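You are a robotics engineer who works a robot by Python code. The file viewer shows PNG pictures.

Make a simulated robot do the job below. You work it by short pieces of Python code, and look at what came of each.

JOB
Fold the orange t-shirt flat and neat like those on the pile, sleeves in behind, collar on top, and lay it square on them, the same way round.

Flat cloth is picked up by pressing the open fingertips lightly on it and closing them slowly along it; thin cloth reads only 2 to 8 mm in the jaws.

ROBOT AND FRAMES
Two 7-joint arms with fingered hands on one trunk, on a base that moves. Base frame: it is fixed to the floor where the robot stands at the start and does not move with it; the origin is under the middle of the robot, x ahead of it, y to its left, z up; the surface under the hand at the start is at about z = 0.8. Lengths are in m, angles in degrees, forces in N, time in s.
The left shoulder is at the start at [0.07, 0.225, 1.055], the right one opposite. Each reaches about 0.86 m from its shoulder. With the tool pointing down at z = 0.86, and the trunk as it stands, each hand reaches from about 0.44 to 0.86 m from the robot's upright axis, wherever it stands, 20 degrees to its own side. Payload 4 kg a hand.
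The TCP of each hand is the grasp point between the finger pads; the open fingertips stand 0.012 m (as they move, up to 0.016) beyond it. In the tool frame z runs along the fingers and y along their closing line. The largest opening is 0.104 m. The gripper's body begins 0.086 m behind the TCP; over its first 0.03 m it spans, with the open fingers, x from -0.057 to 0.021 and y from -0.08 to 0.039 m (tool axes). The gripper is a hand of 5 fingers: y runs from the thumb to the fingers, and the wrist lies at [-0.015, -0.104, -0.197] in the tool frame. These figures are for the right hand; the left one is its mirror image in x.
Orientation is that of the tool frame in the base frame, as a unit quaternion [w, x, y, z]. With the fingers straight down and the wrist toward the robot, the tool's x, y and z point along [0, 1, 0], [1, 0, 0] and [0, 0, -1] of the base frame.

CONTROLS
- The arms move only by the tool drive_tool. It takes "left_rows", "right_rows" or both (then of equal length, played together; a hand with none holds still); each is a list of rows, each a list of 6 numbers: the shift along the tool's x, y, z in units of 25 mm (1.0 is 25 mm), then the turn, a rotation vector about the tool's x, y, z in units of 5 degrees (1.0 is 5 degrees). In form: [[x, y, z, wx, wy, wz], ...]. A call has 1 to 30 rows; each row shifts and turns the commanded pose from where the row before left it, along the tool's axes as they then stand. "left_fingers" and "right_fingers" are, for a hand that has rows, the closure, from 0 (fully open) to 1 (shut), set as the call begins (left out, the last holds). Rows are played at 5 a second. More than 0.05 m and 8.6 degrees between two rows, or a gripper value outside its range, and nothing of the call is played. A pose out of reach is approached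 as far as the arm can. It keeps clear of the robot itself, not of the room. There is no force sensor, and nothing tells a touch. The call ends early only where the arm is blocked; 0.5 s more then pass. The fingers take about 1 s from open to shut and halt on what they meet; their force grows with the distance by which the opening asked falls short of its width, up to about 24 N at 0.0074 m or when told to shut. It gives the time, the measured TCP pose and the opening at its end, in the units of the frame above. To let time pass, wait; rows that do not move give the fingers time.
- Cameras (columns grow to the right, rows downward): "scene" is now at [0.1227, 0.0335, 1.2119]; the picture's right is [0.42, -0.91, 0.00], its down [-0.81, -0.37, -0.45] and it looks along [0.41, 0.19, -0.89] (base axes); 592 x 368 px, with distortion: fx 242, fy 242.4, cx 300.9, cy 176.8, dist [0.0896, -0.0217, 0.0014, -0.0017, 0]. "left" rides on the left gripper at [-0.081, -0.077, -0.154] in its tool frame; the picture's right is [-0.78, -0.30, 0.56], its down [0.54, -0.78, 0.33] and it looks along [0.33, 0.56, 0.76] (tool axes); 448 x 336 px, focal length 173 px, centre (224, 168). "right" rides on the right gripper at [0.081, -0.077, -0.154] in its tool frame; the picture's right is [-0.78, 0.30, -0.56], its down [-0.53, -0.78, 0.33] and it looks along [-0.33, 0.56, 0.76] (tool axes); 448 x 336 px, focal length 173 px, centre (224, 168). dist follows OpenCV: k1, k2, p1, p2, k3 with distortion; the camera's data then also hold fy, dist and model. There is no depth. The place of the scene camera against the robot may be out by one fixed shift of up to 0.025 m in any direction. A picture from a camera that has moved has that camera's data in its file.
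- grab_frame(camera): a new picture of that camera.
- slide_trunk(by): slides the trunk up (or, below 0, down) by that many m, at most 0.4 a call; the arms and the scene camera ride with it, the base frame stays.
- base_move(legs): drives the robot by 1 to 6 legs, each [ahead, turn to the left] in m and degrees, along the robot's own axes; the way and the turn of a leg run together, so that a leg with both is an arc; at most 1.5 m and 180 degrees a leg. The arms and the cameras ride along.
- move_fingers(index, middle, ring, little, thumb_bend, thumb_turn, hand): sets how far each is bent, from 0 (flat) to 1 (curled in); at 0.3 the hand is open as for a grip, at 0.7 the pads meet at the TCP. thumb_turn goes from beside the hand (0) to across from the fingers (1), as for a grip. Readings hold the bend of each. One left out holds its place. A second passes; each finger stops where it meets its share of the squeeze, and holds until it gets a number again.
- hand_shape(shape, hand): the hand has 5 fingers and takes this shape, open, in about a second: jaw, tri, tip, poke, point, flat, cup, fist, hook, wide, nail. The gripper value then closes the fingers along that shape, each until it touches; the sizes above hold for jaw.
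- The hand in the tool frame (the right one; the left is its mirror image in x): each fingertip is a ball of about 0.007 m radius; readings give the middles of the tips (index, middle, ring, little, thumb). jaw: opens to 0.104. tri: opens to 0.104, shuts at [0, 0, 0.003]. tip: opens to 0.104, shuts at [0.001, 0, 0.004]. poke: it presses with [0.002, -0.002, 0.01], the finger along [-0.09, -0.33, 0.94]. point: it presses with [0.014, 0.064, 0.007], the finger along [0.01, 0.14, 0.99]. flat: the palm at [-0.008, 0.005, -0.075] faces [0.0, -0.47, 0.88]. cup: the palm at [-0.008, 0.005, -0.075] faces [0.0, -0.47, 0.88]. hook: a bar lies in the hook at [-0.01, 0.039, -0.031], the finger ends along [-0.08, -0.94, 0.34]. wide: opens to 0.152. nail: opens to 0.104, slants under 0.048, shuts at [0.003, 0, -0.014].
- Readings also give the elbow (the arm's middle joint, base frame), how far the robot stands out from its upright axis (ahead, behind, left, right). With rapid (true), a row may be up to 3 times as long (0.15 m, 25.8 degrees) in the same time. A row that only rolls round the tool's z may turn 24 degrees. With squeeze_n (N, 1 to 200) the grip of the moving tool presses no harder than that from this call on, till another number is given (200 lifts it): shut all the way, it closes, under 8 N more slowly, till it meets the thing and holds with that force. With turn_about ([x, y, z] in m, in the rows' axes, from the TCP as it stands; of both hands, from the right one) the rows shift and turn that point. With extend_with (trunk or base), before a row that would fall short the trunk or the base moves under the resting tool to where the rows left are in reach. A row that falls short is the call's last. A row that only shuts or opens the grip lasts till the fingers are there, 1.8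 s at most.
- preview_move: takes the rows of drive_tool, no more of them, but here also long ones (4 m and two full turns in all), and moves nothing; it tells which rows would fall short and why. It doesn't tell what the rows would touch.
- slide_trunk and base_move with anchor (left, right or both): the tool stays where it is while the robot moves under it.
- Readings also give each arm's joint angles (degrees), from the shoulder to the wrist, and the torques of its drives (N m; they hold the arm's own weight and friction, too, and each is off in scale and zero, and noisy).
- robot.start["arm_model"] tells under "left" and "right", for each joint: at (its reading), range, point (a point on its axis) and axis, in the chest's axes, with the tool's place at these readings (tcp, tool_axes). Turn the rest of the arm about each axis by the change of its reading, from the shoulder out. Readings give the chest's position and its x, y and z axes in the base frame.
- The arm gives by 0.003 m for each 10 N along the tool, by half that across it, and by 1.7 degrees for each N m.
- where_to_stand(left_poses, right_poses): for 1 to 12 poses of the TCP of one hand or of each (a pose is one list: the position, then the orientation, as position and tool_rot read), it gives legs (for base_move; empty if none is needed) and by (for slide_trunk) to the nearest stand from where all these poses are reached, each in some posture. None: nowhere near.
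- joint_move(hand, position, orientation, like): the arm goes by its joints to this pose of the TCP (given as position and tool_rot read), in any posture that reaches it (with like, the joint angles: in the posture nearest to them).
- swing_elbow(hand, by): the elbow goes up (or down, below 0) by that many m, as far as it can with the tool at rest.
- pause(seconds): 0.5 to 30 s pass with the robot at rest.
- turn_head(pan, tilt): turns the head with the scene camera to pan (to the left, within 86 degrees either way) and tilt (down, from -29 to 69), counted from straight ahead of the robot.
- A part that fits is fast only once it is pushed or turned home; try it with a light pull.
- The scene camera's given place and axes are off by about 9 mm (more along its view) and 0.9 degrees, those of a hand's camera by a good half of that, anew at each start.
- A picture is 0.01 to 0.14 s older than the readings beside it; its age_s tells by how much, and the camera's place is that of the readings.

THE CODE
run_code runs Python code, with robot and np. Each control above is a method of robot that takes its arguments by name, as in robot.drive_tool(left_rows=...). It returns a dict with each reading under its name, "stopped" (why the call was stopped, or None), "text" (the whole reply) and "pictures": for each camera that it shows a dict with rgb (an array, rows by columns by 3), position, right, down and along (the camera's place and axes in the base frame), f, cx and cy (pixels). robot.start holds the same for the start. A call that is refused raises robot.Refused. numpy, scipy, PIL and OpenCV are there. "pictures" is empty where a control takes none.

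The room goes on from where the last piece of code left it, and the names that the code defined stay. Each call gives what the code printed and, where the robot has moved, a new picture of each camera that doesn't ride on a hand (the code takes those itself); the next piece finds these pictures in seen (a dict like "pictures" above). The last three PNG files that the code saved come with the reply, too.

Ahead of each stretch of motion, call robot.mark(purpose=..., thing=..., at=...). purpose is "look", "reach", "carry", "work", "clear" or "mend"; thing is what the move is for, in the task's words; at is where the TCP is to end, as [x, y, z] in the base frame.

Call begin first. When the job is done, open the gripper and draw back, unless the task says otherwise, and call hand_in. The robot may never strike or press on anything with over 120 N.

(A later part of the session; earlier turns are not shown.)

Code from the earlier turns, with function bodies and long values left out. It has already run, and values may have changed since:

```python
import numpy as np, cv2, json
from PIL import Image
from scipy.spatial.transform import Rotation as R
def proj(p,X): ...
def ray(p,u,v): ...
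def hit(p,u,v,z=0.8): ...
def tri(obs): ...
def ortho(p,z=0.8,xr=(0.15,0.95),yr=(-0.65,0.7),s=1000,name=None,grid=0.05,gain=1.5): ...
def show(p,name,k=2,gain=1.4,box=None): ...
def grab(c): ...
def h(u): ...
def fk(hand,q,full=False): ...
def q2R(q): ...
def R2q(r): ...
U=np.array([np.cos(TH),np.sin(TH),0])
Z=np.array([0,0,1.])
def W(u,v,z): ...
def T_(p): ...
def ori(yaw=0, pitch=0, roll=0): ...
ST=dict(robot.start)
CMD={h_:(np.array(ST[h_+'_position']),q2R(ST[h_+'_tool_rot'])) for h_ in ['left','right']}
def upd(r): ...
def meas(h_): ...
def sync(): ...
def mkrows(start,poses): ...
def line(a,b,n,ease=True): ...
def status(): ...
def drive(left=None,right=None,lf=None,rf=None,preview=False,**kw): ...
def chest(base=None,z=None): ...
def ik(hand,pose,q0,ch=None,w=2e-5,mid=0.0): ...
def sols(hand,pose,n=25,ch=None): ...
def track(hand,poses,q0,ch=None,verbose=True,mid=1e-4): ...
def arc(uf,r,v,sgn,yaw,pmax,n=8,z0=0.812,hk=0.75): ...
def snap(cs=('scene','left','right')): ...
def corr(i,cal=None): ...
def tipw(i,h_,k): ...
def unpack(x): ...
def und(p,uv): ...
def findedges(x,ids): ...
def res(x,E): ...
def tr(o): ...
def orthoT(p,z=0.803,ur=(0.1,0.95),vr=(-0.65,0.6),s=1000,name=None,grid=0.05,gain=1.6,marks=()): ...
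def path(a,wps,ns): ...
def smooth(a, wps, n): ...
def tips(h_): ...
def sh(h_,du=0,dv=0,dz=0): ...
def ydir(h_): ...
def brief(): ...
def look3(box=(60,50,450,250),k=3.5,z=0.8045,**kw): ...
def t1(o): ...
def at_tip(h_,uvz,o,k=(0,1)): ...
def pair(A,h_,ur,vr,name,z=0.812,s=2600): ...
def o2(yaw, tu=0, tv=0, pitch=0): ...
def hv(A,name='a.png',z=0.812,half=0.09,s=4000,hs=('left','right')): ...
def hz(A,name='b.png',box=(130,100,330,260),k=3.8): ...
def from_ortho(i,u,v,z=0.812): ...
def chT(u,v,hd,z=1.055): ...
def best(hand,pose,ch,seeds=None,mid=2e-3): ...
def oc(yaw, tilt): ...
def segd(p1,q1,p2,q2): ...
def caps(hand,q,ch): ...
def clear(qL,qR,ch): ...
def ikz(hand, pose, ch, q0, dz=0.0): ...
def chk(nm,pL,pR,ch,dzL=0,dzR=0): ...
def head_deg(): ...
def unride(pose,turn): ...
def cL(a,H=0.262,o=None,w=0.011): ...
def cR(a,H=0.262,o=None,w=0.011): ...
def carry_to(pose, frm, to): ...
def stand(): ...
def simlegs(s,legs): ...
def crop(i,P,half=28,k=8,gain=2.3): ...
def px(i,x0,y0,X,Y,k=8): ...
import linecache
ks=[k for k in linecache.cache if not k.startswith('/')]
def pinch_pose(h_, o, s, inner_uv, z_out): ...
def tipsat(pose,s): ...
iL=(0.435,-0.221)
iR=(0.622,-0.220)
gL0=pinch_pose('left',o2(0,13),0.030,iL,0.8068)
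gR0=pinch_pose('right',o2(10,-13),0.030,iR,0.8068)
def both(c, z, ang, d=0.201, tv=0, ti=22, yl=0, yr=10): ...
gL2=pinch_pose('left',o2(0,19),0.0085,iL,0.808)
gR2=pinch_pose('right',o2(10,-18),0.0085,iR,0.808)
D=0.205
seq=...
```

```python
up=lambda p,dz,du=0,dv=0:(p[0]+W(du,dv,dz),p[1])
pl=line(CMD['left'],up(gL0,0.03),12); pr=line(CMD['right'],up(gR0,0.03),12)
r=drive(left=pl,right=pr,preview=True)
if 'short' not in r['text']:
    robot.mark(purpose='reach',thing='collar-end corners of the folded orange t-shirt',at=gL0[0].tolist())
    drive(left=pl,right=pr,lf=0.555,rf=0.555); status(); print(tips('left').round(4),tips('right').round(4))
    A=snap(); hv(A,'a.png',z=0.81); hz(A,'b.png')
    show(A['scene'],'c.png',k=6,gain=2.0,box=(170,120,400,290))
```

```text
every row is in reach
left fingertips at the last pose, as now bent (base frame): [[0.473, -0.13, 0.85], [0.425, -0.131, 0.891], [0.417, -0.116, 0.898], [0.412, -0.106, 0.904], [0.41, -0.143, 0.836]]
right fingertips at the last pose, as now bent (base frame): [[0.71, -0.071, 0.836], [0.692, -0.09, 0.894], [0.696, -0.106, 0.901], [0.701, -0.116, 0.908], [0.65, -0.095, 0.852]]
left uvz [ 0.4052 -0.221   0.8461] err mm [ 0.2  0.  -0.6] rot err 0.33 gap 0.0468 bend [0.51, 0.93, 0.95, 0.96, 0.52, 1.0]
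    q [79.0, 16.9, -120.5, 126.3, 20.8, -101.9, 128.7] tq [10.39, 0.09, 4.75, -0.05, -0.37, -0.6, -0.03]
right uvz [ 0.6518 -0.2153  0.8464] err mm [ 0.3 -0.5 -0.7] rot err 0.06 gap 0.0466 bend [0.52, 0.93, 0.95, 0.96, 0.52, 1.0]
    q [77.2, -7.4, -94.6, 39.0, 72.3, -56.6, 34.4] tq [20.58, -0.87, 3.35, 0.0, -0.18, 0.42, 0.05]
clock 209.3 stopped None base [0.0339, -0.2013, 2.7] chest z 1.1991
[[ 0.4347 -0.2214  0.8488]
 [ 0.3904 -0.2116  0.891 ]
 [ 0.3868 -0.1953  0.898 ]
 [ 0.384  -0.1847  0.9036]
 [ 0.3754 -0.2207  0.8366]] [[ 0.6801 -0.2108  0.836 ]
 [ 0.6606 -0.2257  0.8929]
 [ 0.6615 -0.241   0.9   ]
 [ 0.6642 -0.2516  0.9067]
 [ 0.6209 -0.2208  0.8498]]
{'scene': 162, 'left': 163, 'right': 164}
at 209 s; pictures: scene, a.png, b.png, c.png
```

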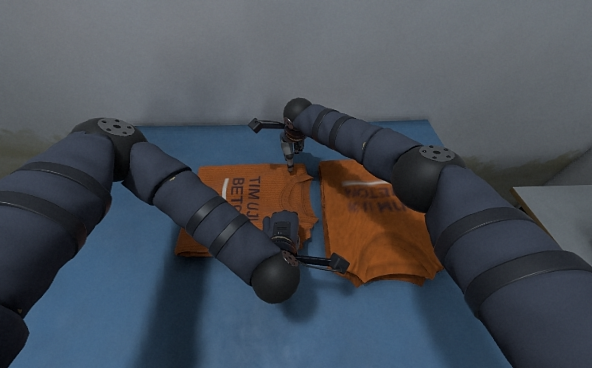

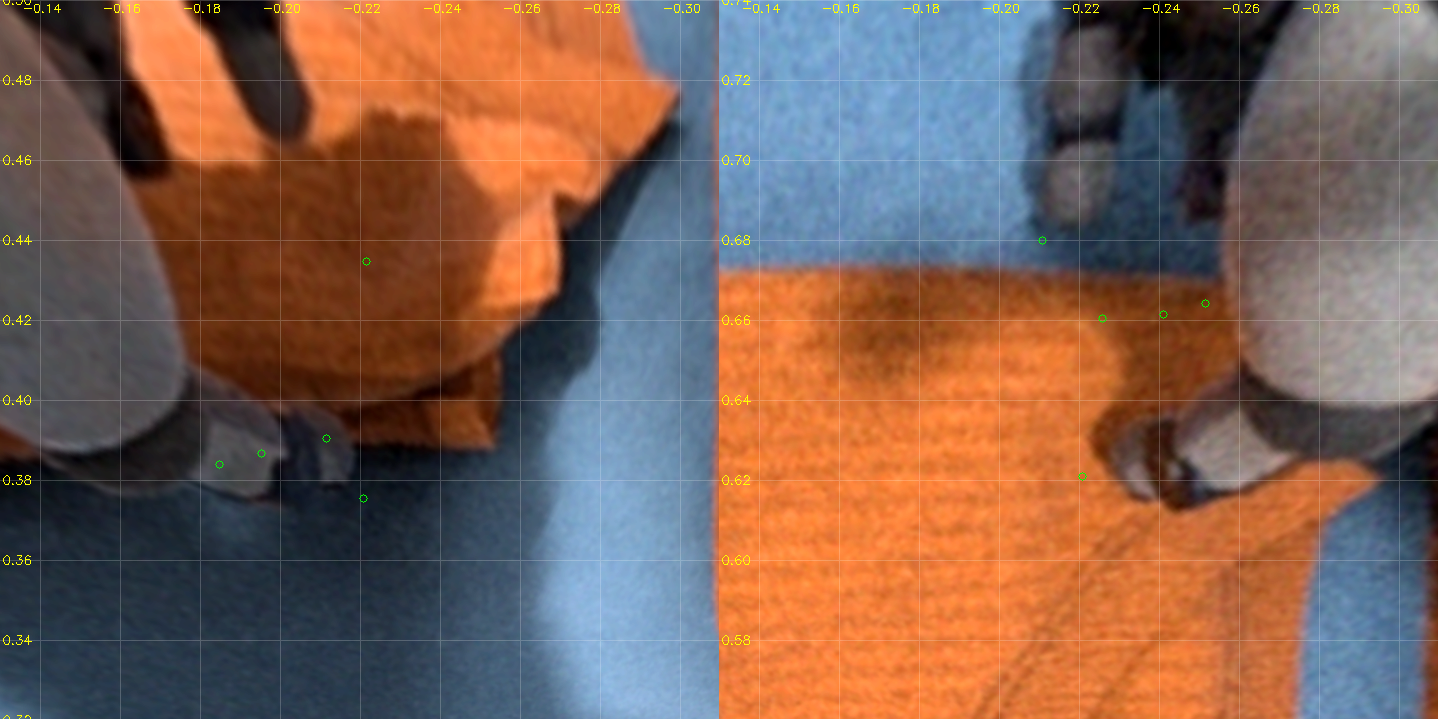

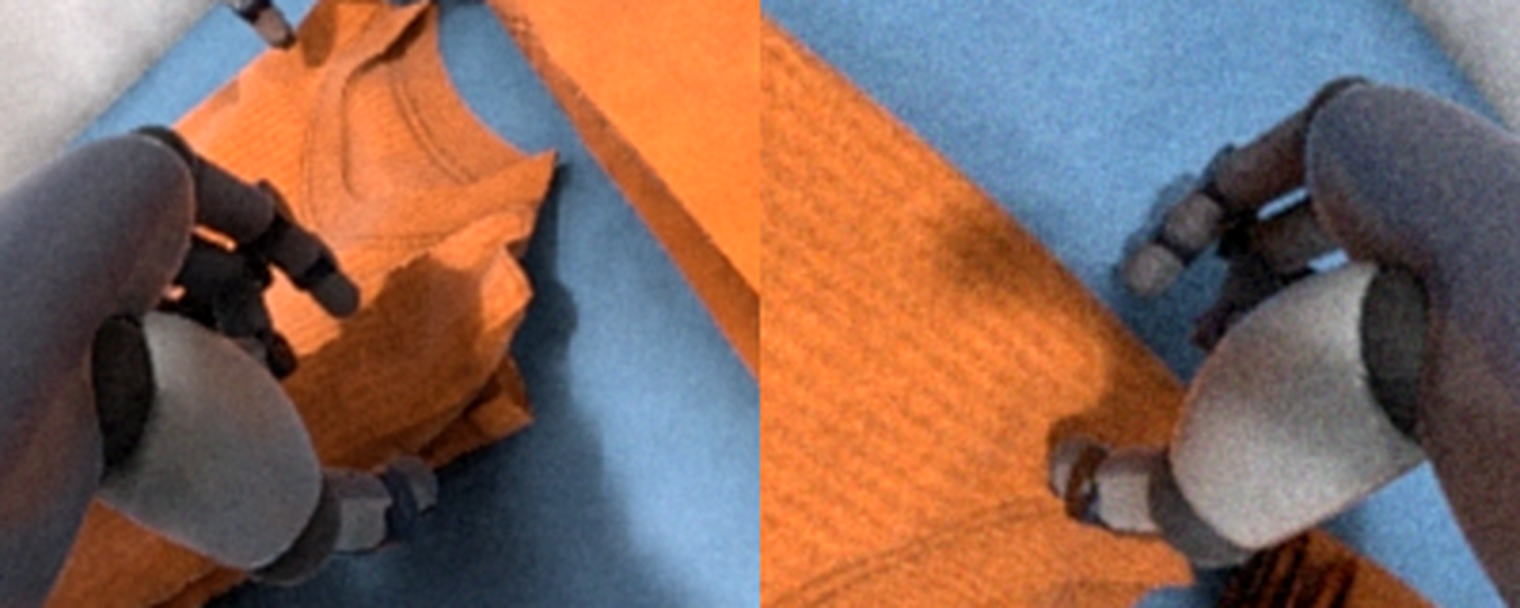

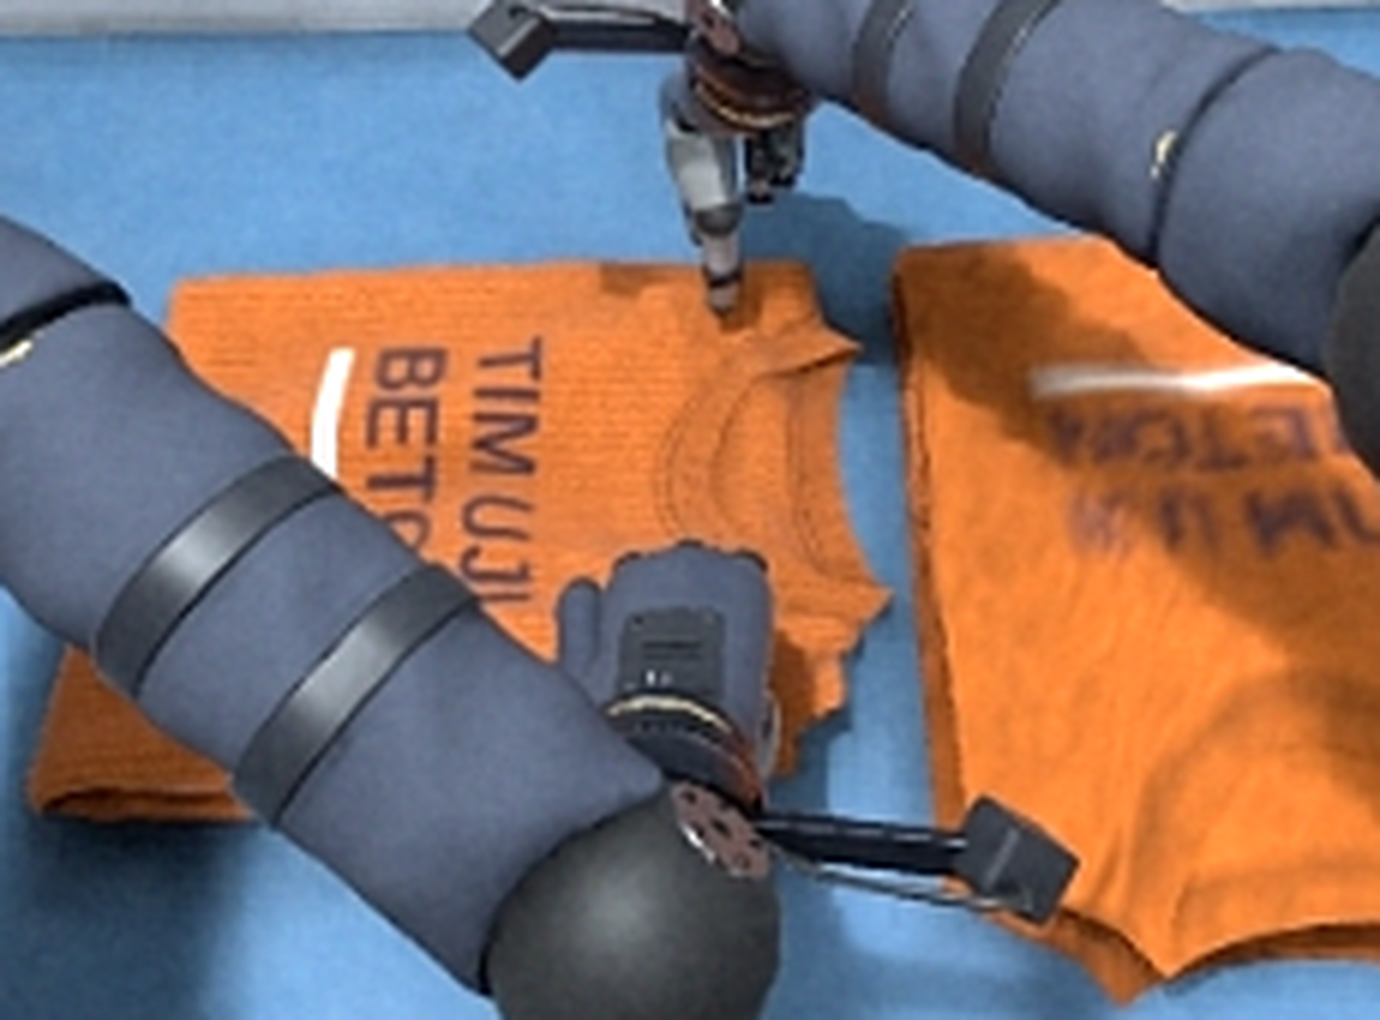

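```python
iR=(0.624,-0.219)
gL0=pinch_pose('left',o2(0,13),0.030,iL,0.8068); gR0=pinch_pose('right',o2(10,-13),0.030,iR,0.8070)
pl=line(CMD['left'],gL0,5); pr=line(CMD['right'],gR0,5)
robot.mark(purpose='reach',thing='collar-end corners of the folded orange t-shirt',at=gL0[0].tolist())
drive(left=pl,right=pr); status(); print(tips('left').round(4)[[0,4]],tips('right').round(4)[[0,4]])
A=snap(); hv(A,'a.png',z=0.81); hz(A,'b.png')
```

```text
left uvz [ 0.4057 -0.221   0.8189] err mm [0.8 0.  2.2] rot err 0.5 gap 0.0464 bend [0.51, 0.93, 0.95, 0.96, 0.51, 1.0]
    q [75.8, 16.6, -122.5, 122.8, 17.4, -99.8, 129.2] tq [9.42, 0.45, 3.34, -0.3, 0.01, -0.07, -0.15]
right uvz [ 0.6536 -0.2137  0.8179] err mm [0.1 0.1 0.6] rot err 0.17 gap 0.0466 bend [0.52, 0.93, 0.95, 0.96, 0.52, 1.0]
    q [74.0, -10.5, -94.1, 32.0, 71.9, -53.7, 30.8] tq [19.71, -1.53, 2.32, 0.43, -0.24, 0.53, 0.08]
clock 210.8 stopped None base [0.0339, -0.2013, 2.7] chest z 1.1992
[[ 0.4362 -0.2207  0.8211]
 [ 0.3773 -0.2211  0.8098]] [[ 0.6818 -0.2091  0.8075]
 [ 0.6227 -0.2193  0.8213]]
{'scene': 165, 'left': 166, 'right': 167}
at 211 s; pictures: scene, a.png, b.png
```

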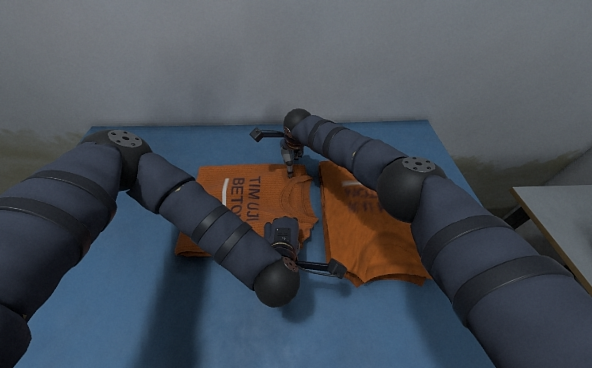

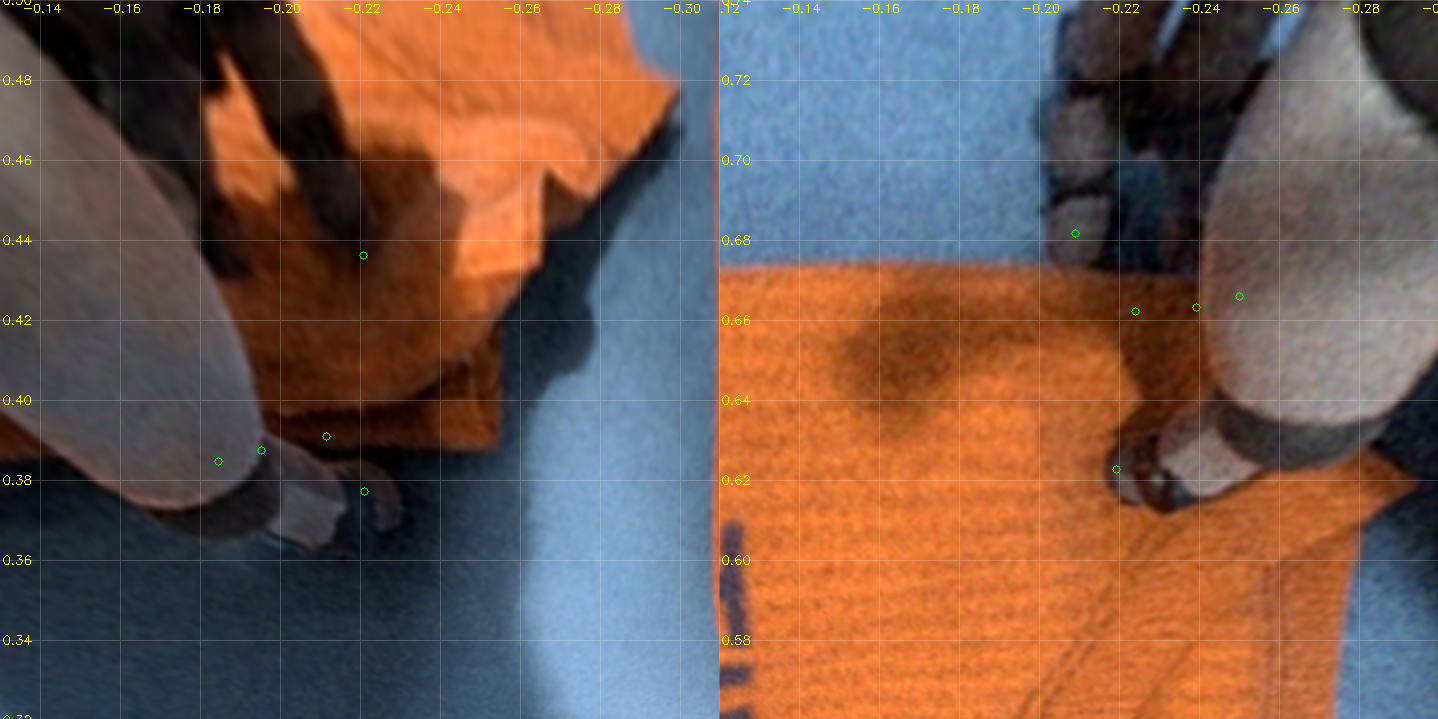

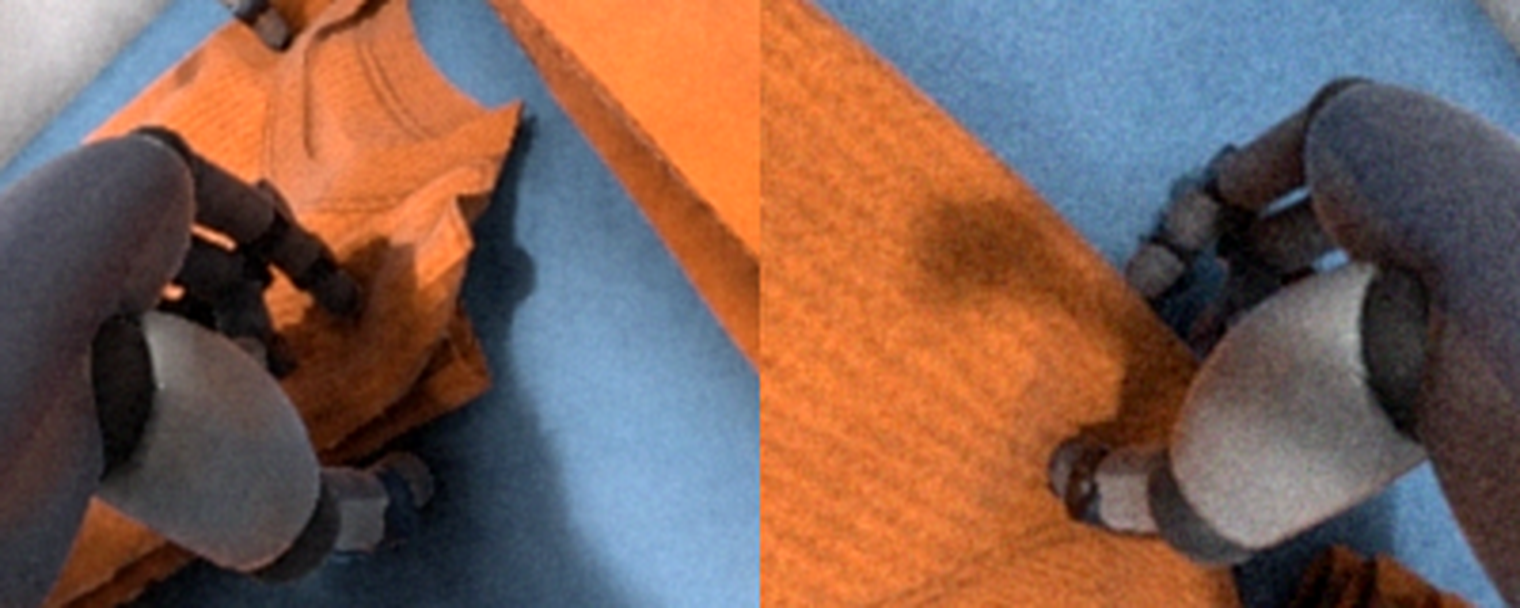

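```python
robot.mark(purpose='work',thing='pinch all layers of the folded orange t-shirt',at=gL2[0].tolist())
a=pinch_pose('left',o2(0,17),0.030,iL,0.8055); b=pinch_pose('right',o2(10,-12.5),0.030,iR,0.8064)
drive(left=[a],right=[b]); brief()
a1=pinch_pose('left',o2(0,22),0.019,iL,0.8055); b1=pinch_pose('right',o2(10,-16),0.019,iR,0.8064)
pl=line(a,a1,2,ease=False); pr=line(b,b1,2,ease=False)
drive(left=pl,right=pr,lf=0.78,rf=0.78,squeeze_n=7); status(); print(tips('left').round(4)[[0,4]],tips('right').round(4)[[0,4]])
A=snap(); hv(A,'a.png',z=0.81); hz(A,'b.png')
```

```text
left err [-0.8 -0.4  4.1] gap 0.0464 tips z [0.8258 0.8652 0.8718 0.8771 0.8097] y [ 0.0303 -0.0045 -0.0065 -0.0081 -0.03  ] tq [8.07, 0.47, 2.22, -0.94]
right err [0.9 0.4 1.3] gap 0.0434 tips z [0.8083 0.8644 0.8715 0.8783 0.8208] y [ 0.0274 -0.0037 -0.0071 -0.0078 -0.0314] tq [18.46, -1.07, 2.02, 0.11]
left uvz [ 0.4169 -0.2211  0.8159] err mm [ 0.9 -0.1  0.3] rot err 0.35 gap 0.0187 bend [0.65, 0.99, 1.0, 1.0, 0.63, 1.0]
    q [73.9, 13.1, -127.2, 120.1, 9.0, -106.3, 132.8] tq [9.37, -0.25, 3.38, 0.08, -0.05, -0.43, -0.09]
right uvz [ 0.643  -0.2156  0.8152] err mm [ 0.2  0.1 -0. ] rot err 0.35 gap 0.0173 bend [0.65, 0.97, 0.99, 1.0, 0.63, 1.0]
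    q [73.7, -10.8, -93.1, 31.3, 73.4, -56.5, 29.3] tq [20.48, -2.3, 2.69, 0.51, -0.01, 0.21, -0.04]
clock 213.9 stopped None base [0.0339, -0.2013, 2.7] chest z 1.1996
[[ 0.4304 -0.2207  0.8184]
 [ 0.4063 -0.2227  0.8098]] [[ 0.6542 -0.2117  0.808 ]
 [ 0.629  -0.2182  0.817 ]]
{'scene': 168, 'left': 169, 'right': 170}
at 214 s; pictures: scene, a.png, b.png
```

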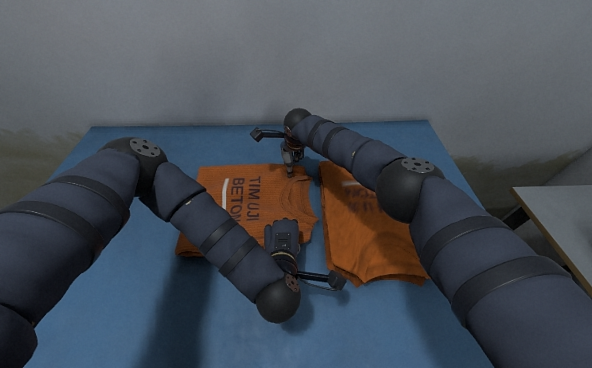

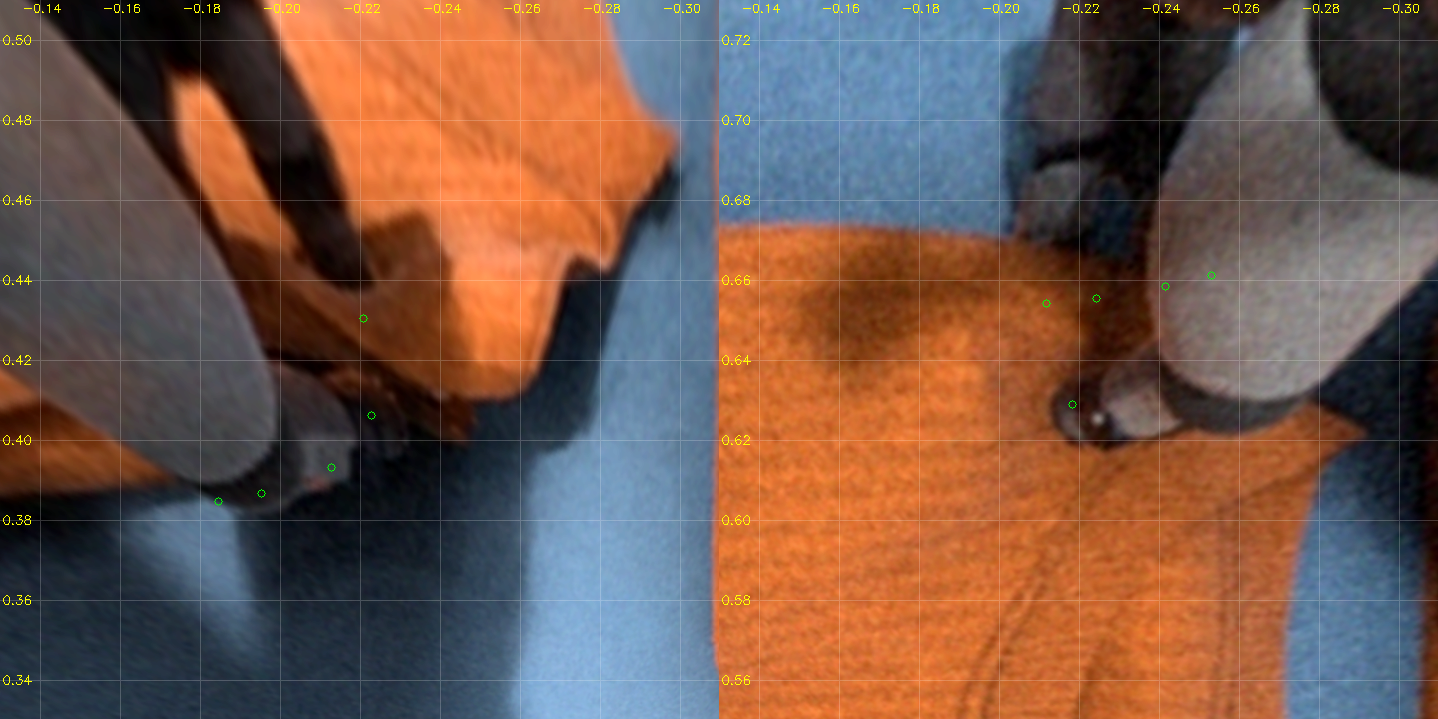

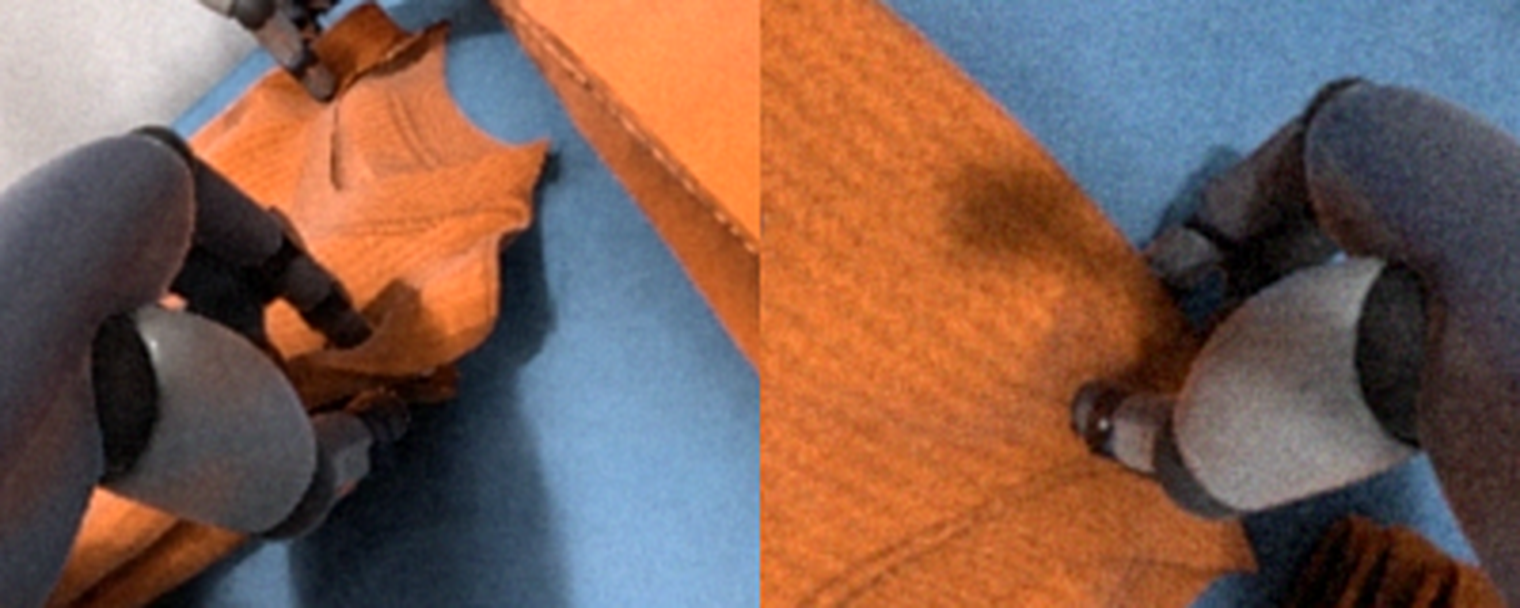

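```python
a2=(CMD['left'][0]+W(0.005,0,-0.0012),o2(0,22)); b2=(CMD['right'][0]-0.005*ydir('right')-0.0012*Z,o2(10,-18))
drive(left=line(CMD['left'],a2,2,ease=False)+[a2]*2,right=line(CMD['right'],b2,2,ease=False)+[b2]*2,lf=1,rf=1,squeeze_n=7); status(); print(tips('left').round(4)[[0,4]],tips('right').round(4)[[0,4]])
print(ST['left_fingertips'][0],ST['left_fingertips'][4],ST['right_fingertips'][0],ST['right_fingertips'][4])
A=snap(); hv(A,'a.png',z=0.81); hz(A,'b.png')
```

```text
left uvz [ 0.4211 -0.2207  0.8153] err mm [0.2 0.3 0.9] rot err 0.46 gap 0.0126 bend [0.68, 1.0, 1.0, 1.0, 0.66, 1.0]
    q [74.7, 13.1, -127.6, 119.7, 9.6, -105.4, 133.3] tq [9.26, -0.54, 3.27, -0.34, 0.01, -0.13, -0.09]
right uvz [ 0.6379 -0.2155  0.8149] err mm [-0.   1.1  0.9] rot err 0.29 gap 0.0115 bend [0.7, 1.0, 1.0, 1.0, 0.66, 1.0]
    q [73.6, -11.2, -92.3, 30.1, 74.5, -58.0, 27.8] tq [19.05, -1.2, 2.07, -0.05, -0.09, 0.18, 0.04]
clock 215.9 stopped None base [0.0339, -0.2013, 2.7] chest z 1.1992
[[ 0.4314 -0.2219  0.8155]
 [ 0.4126 -0.2216  0.8095]] [[ 0.6451 -0.2123  0.8088]
 [ 0.6265 -0.2167  0.8164]]
[-0.0013, 0.0096, 0.0037] [-0.0008, -0.0101, 0.0022] [0.0017, 0.0091, 0.0036] [0.0008, -0.0114, 0.0021]
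{'scene': 171, 'left': 172, 'right': 173}
at 216 s; pictures: scene, a.png, b.png
```

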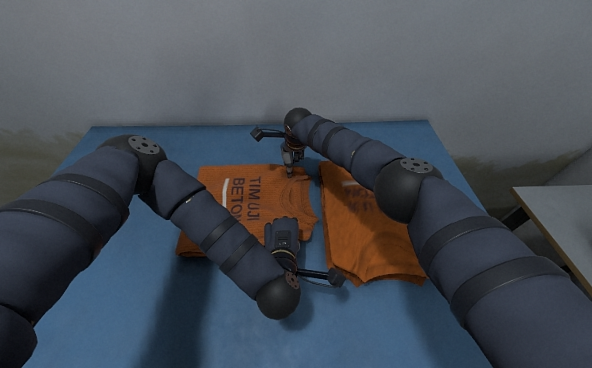

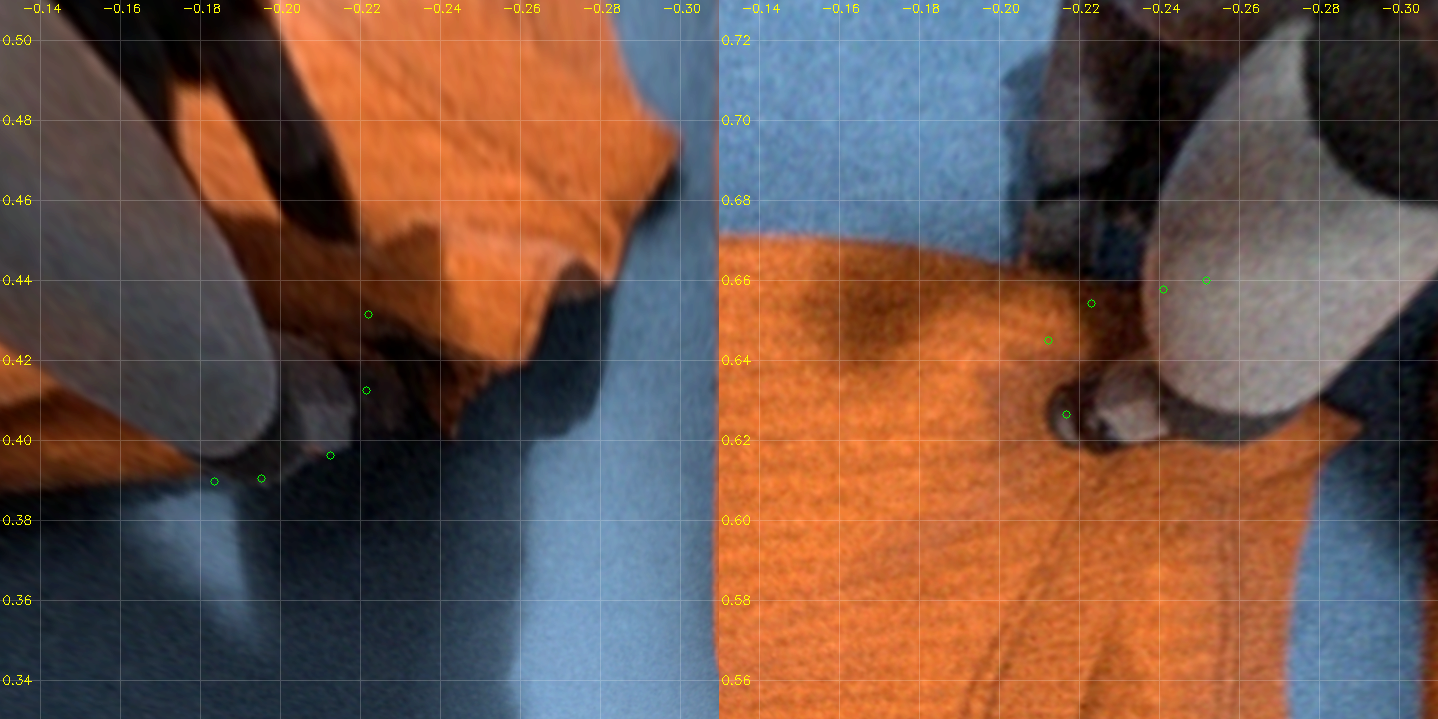

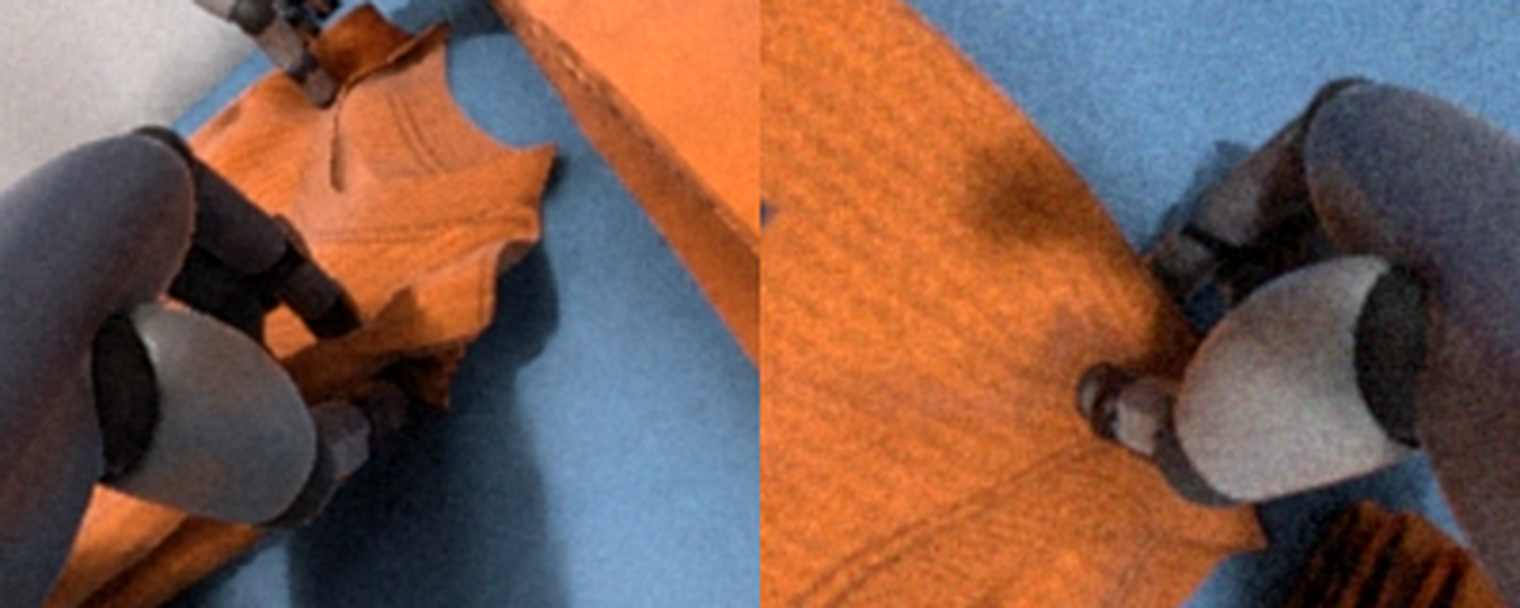

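```python
D=0.217
l0=both((0.5295,-0.212),0.875,1.0,d=D,ti=17,yl=-1,yr=9)
pl=[CMD['left']]+line(CMD['left'],l0[0],7); pr=[CMD['right']]+line(CMD['right'],l0[1],7)
r=drive(left=pl,right=pr,preview=True)
if 'short' not in r['text']:
    robot.mark(purpose='carry',thing='folded orange t-shirt',at=W(0.375,-0.343,0.88).tolist())
    drive(left=pl,right=pr,lf=1,rf=1,squeeze_n=11); status()
    print(ST['left_fingertips'][0],ST['left_fingertips'][4],ST['right_fingertips'][0],ST['right_fingertips'][4])
    A=snap(); hz(A,'b.png')
    Image.fromarray(np.hstack([np.clip(A[c]['rgb']*2.1,0,255).astype(np.uint8) for c in ['left','right']])).resize((1568,588),Image.LANCZOS).save('a.png')
    show(A['scene'],'c.png',k=6,gain=2.0,box=(170,120,400,290))
```

```text
every row is in reach
left fingertips at the last pose, as now bent (base frame): [[0.466, -0.126, 0.875], [0.435, -0.123, 0.929], [0.427, -0.107, 0.935], [0.423, -0.096, 0.94], [0.448, -0.129, 0.87]]
right fingertips at the last pose, as now bent (base frame): [[0.674, -0.076, 0.869], [0.684, -0.086, 0.931], [0.69, -0.102, 0.937], [0.695, -0.113, 0.942], [0.657, -0.084, 0.876]]
left uvz [ 0.422  -0.213   0.8741] err mm [ 1.   0.9 -0.9] rot err 0.16 gap 0.0094 bend [0.69, 1.0, 1.0, 1.0, 0.68, 1.0]
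    q [82.1, 18.3, -119.9, 128.6, 20.1, -104.4, 127.5] tq [10.09, -0.78, 4.66, -0.36, -0.47, -0.59, 0.02]
right uvz [ 0.639  -0.2096  0.8745] err mm [ 1.   0.5 -0.5] rot err 0.24 gap 0.0079 bend [0.7, 1.0, 1.0, 1.0, 0.67, 1.0]
    q [80.1, -7.4, -93.3, 40.7, 75.9, -62.7, 34.1] tq [20.73, -1.36, 3.6, -0.25, -0.16, 0.38, 0.0]
clock 218.7 stopped None base [0.0339, -0.2013, 2.7] chest z 1.1988
[-0.0013, 0.0093, 0.0028] [-0.0008, -0.0082, 0.0013] [0.0011, 0.0082, 0.0033] [0.0013, -0.01, 0.0024]
{'scene': 174, 'left': 175, 'right': 176}
at 219 s; pictures: scene, b.png, a.png, c.png
```

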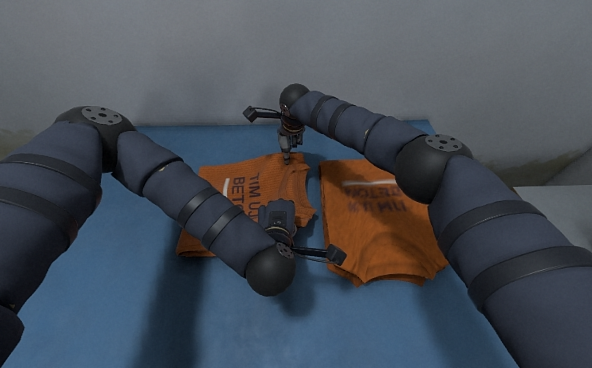

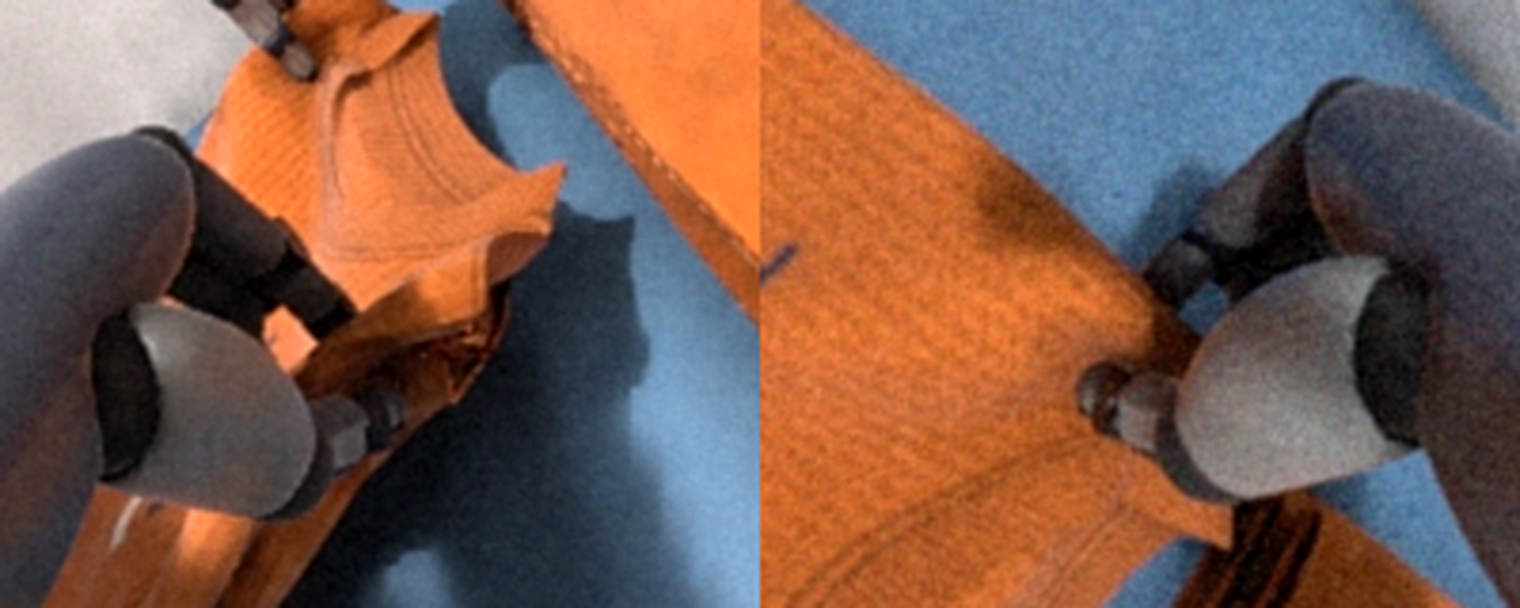

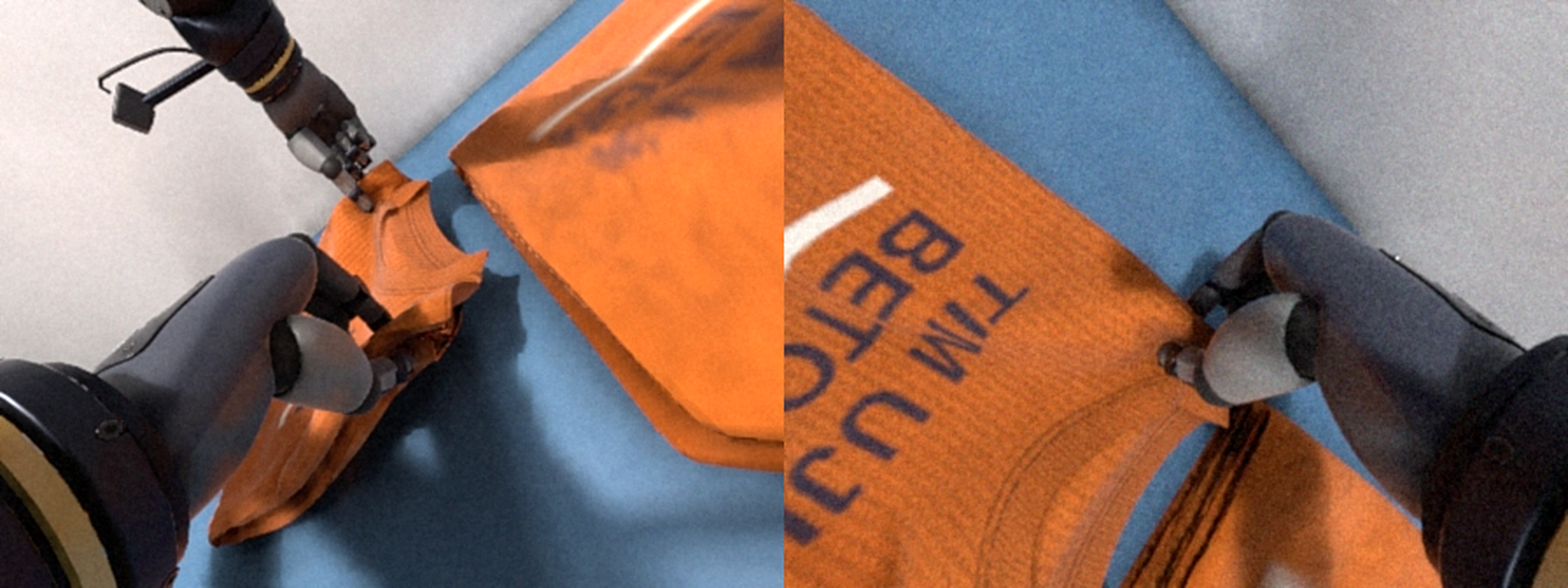

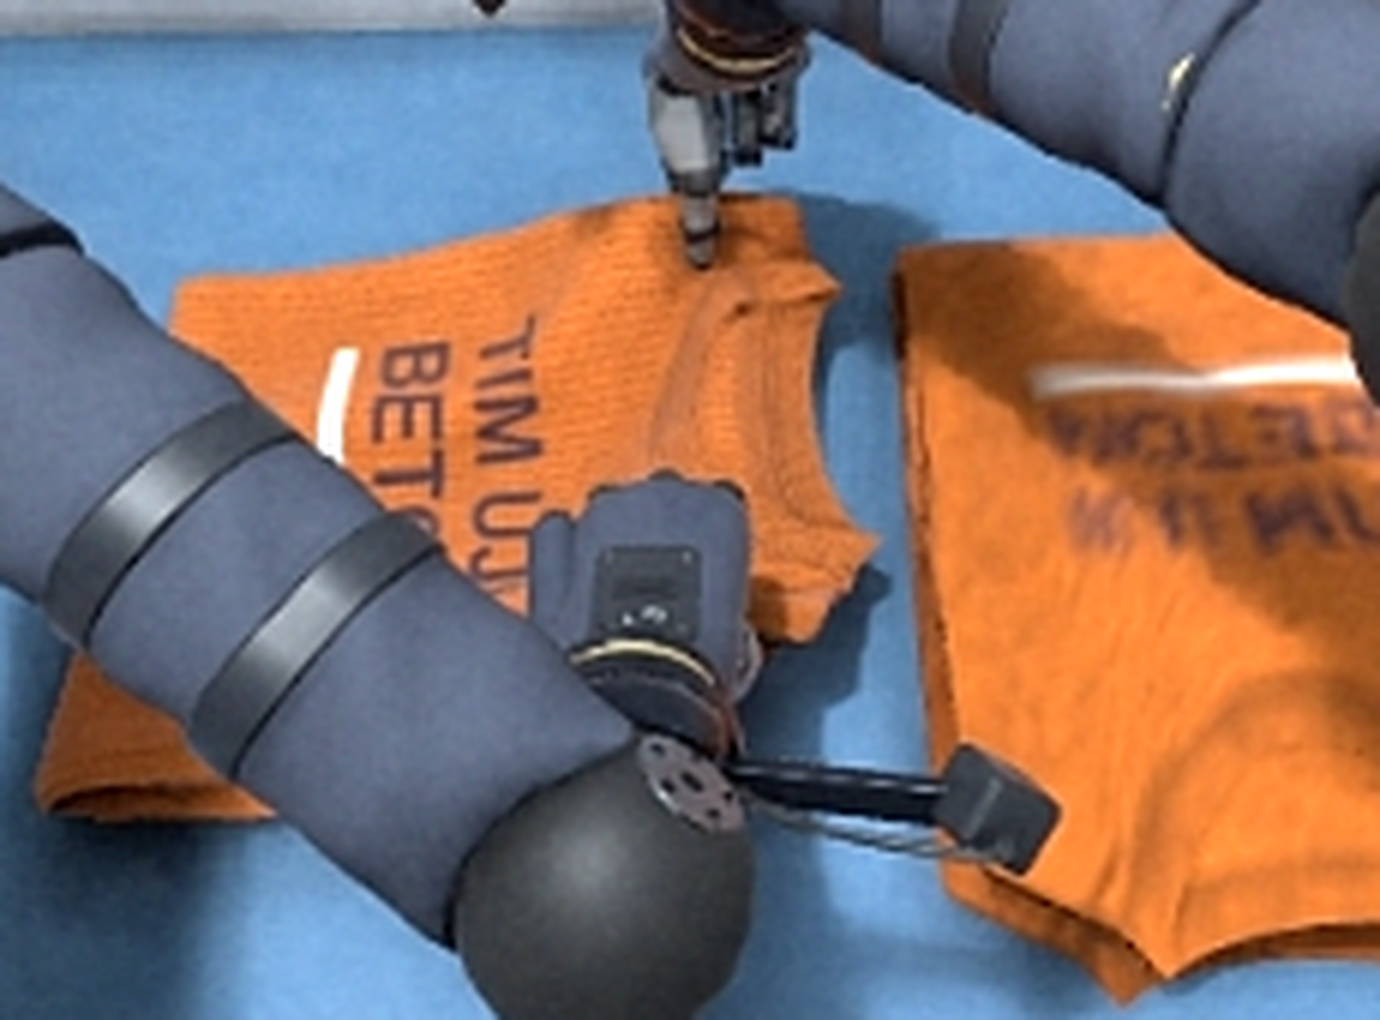

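```python
def marked(i,pts,k=3,gain=2.2,box=None):
    p=corr(i); im=np.array(Image.fromarray(np.clip(p['rgb']*gain,0,255).astype(np.uint8)).resize((p['rgb'].shape[1]*k,p['rgb'].shape[0]*k),Image.LANCZOS))
    for P in pts:
        u_,v_=np.ravel(proj(p,W(*P)))[:2]; cv2.circle(im,(int((u_+.5)*k),int((v_+.5)*k)),4,(0,255,0),1)
    if box: im=im[box[1]*k:box[3]*k,box[0]*k:box[2]*k]
    return im
pts=[(u_,-0.25,0.805) for u_ in np.arange(0.40,0.67,0.033)]+[(0.666,v_,0.805) for v_ in (-0.22,-0.19,-0.16)]
Image.fromarray(np.hstack([marked(175,pts,4,box=(140,60,330,260)),marked(176,pts,4,box=(120,100,310,300))])).save('a.png')
```

```text
at 219 s; pictures: a.png
```

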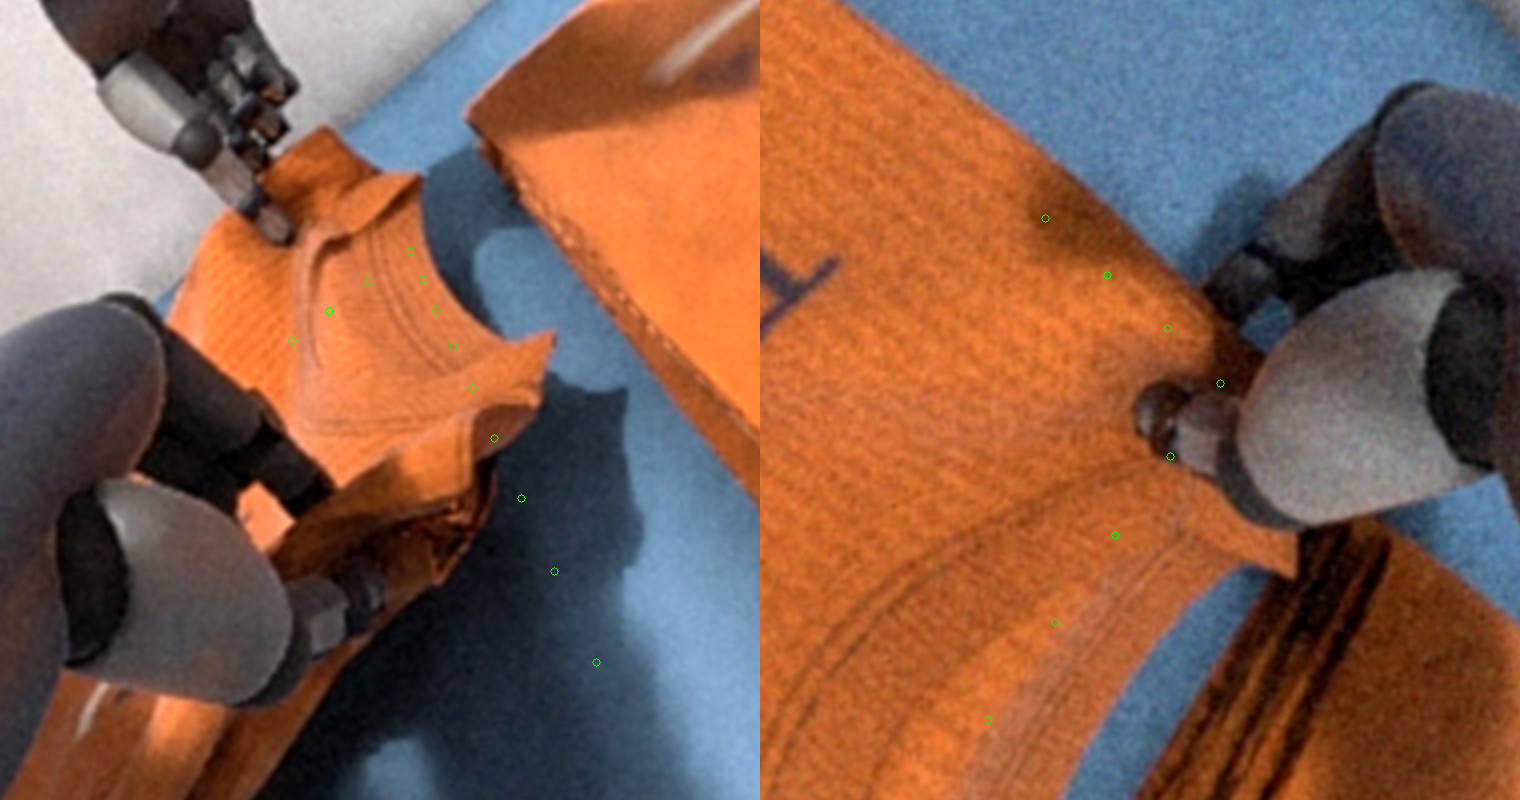

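```python
l1=both((0.531,-0.18),0.965,-1.0,d=D,ti=11,yl=-1,yr=9)
pl=line(CMD['left'],l1[0],7); pr=line(CMD['right'],l1[1],7)
r=drive(left=pl,right=pr,preview=True)
if 'short' not in r['text']:
    drive(left=pl,right=pr); status()
    A=snap()
    Image.fromarray(np.hstack([marked(A['left']['id'],pts,4,box=(140,60,330,260)),marked(A['right']['id'],pts,4,box=(120,100,310,300))])).save('b.png')
    Image.fromarray(np.hstack([np.clip(A[c]['rgb']*2.1,0,255).astype(np.uint8) for c in ['left','right']])).resize((1568,588),Image.LANCZOS).save('a.png')
    show(A['scene'],'c.png',k=6,gain=2.0,box=(150,110,380,280))
```

```text
every row is in reach
left fingertips at the last pose, as now bent (base frame): [[0.459, -0.091, 0.963], [0.435, -0.086, 1.022], [0.429, -0.069, 1.029], [0.426, -0.058, 1.032], [0.443, -0.094, 0.961]]
right fingertips at the last pose, as now bent (base frame): [[0.67, -0.049, 0.96], [0.675, -0.059, 1.023], [0.68, -0.076, 1.03], [0.683, -0.087, 1.034], [0.653, -0.055, 0.965]]
left uvz [ 0.4233 -0.1779  0.965 ] err mm [0.8 0.2 0. ] rot err 0.27 gap 0.0092 bend [0.69, 1.0, 1.0, 1.0, 0.68, 1.0]
    q [94.6, 31.0, -109.3, 139.9, 36.8, -99.3, 117.9] tq [9.72, -0.64, 4.73, -1.68, -0.54, -0.48, -0.01]
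right uvz [ 0.6405 -0.1817  0.9648] err mm [ 1.   0.2 -0.2] rot err 0.17 gap 0.0077 bend [0.7, 1.0, 1.0, 1.0, 0.67, 1.0]
    q [88.0, -6.2, -91.0, 50.9, 72.2, -67.6, 44.7] tq [20.13, 0.64, 4.51, -0.59, -0.31, 0.47, -0.02]
clock 220.6 stopped None base [0.0339, -0.2013, 2.7] chest z 1.1993
{'scene': 177, 'left': 178, 'right': 179}
at 221 s; pictures: scene, b.png, a.png, c.png
```

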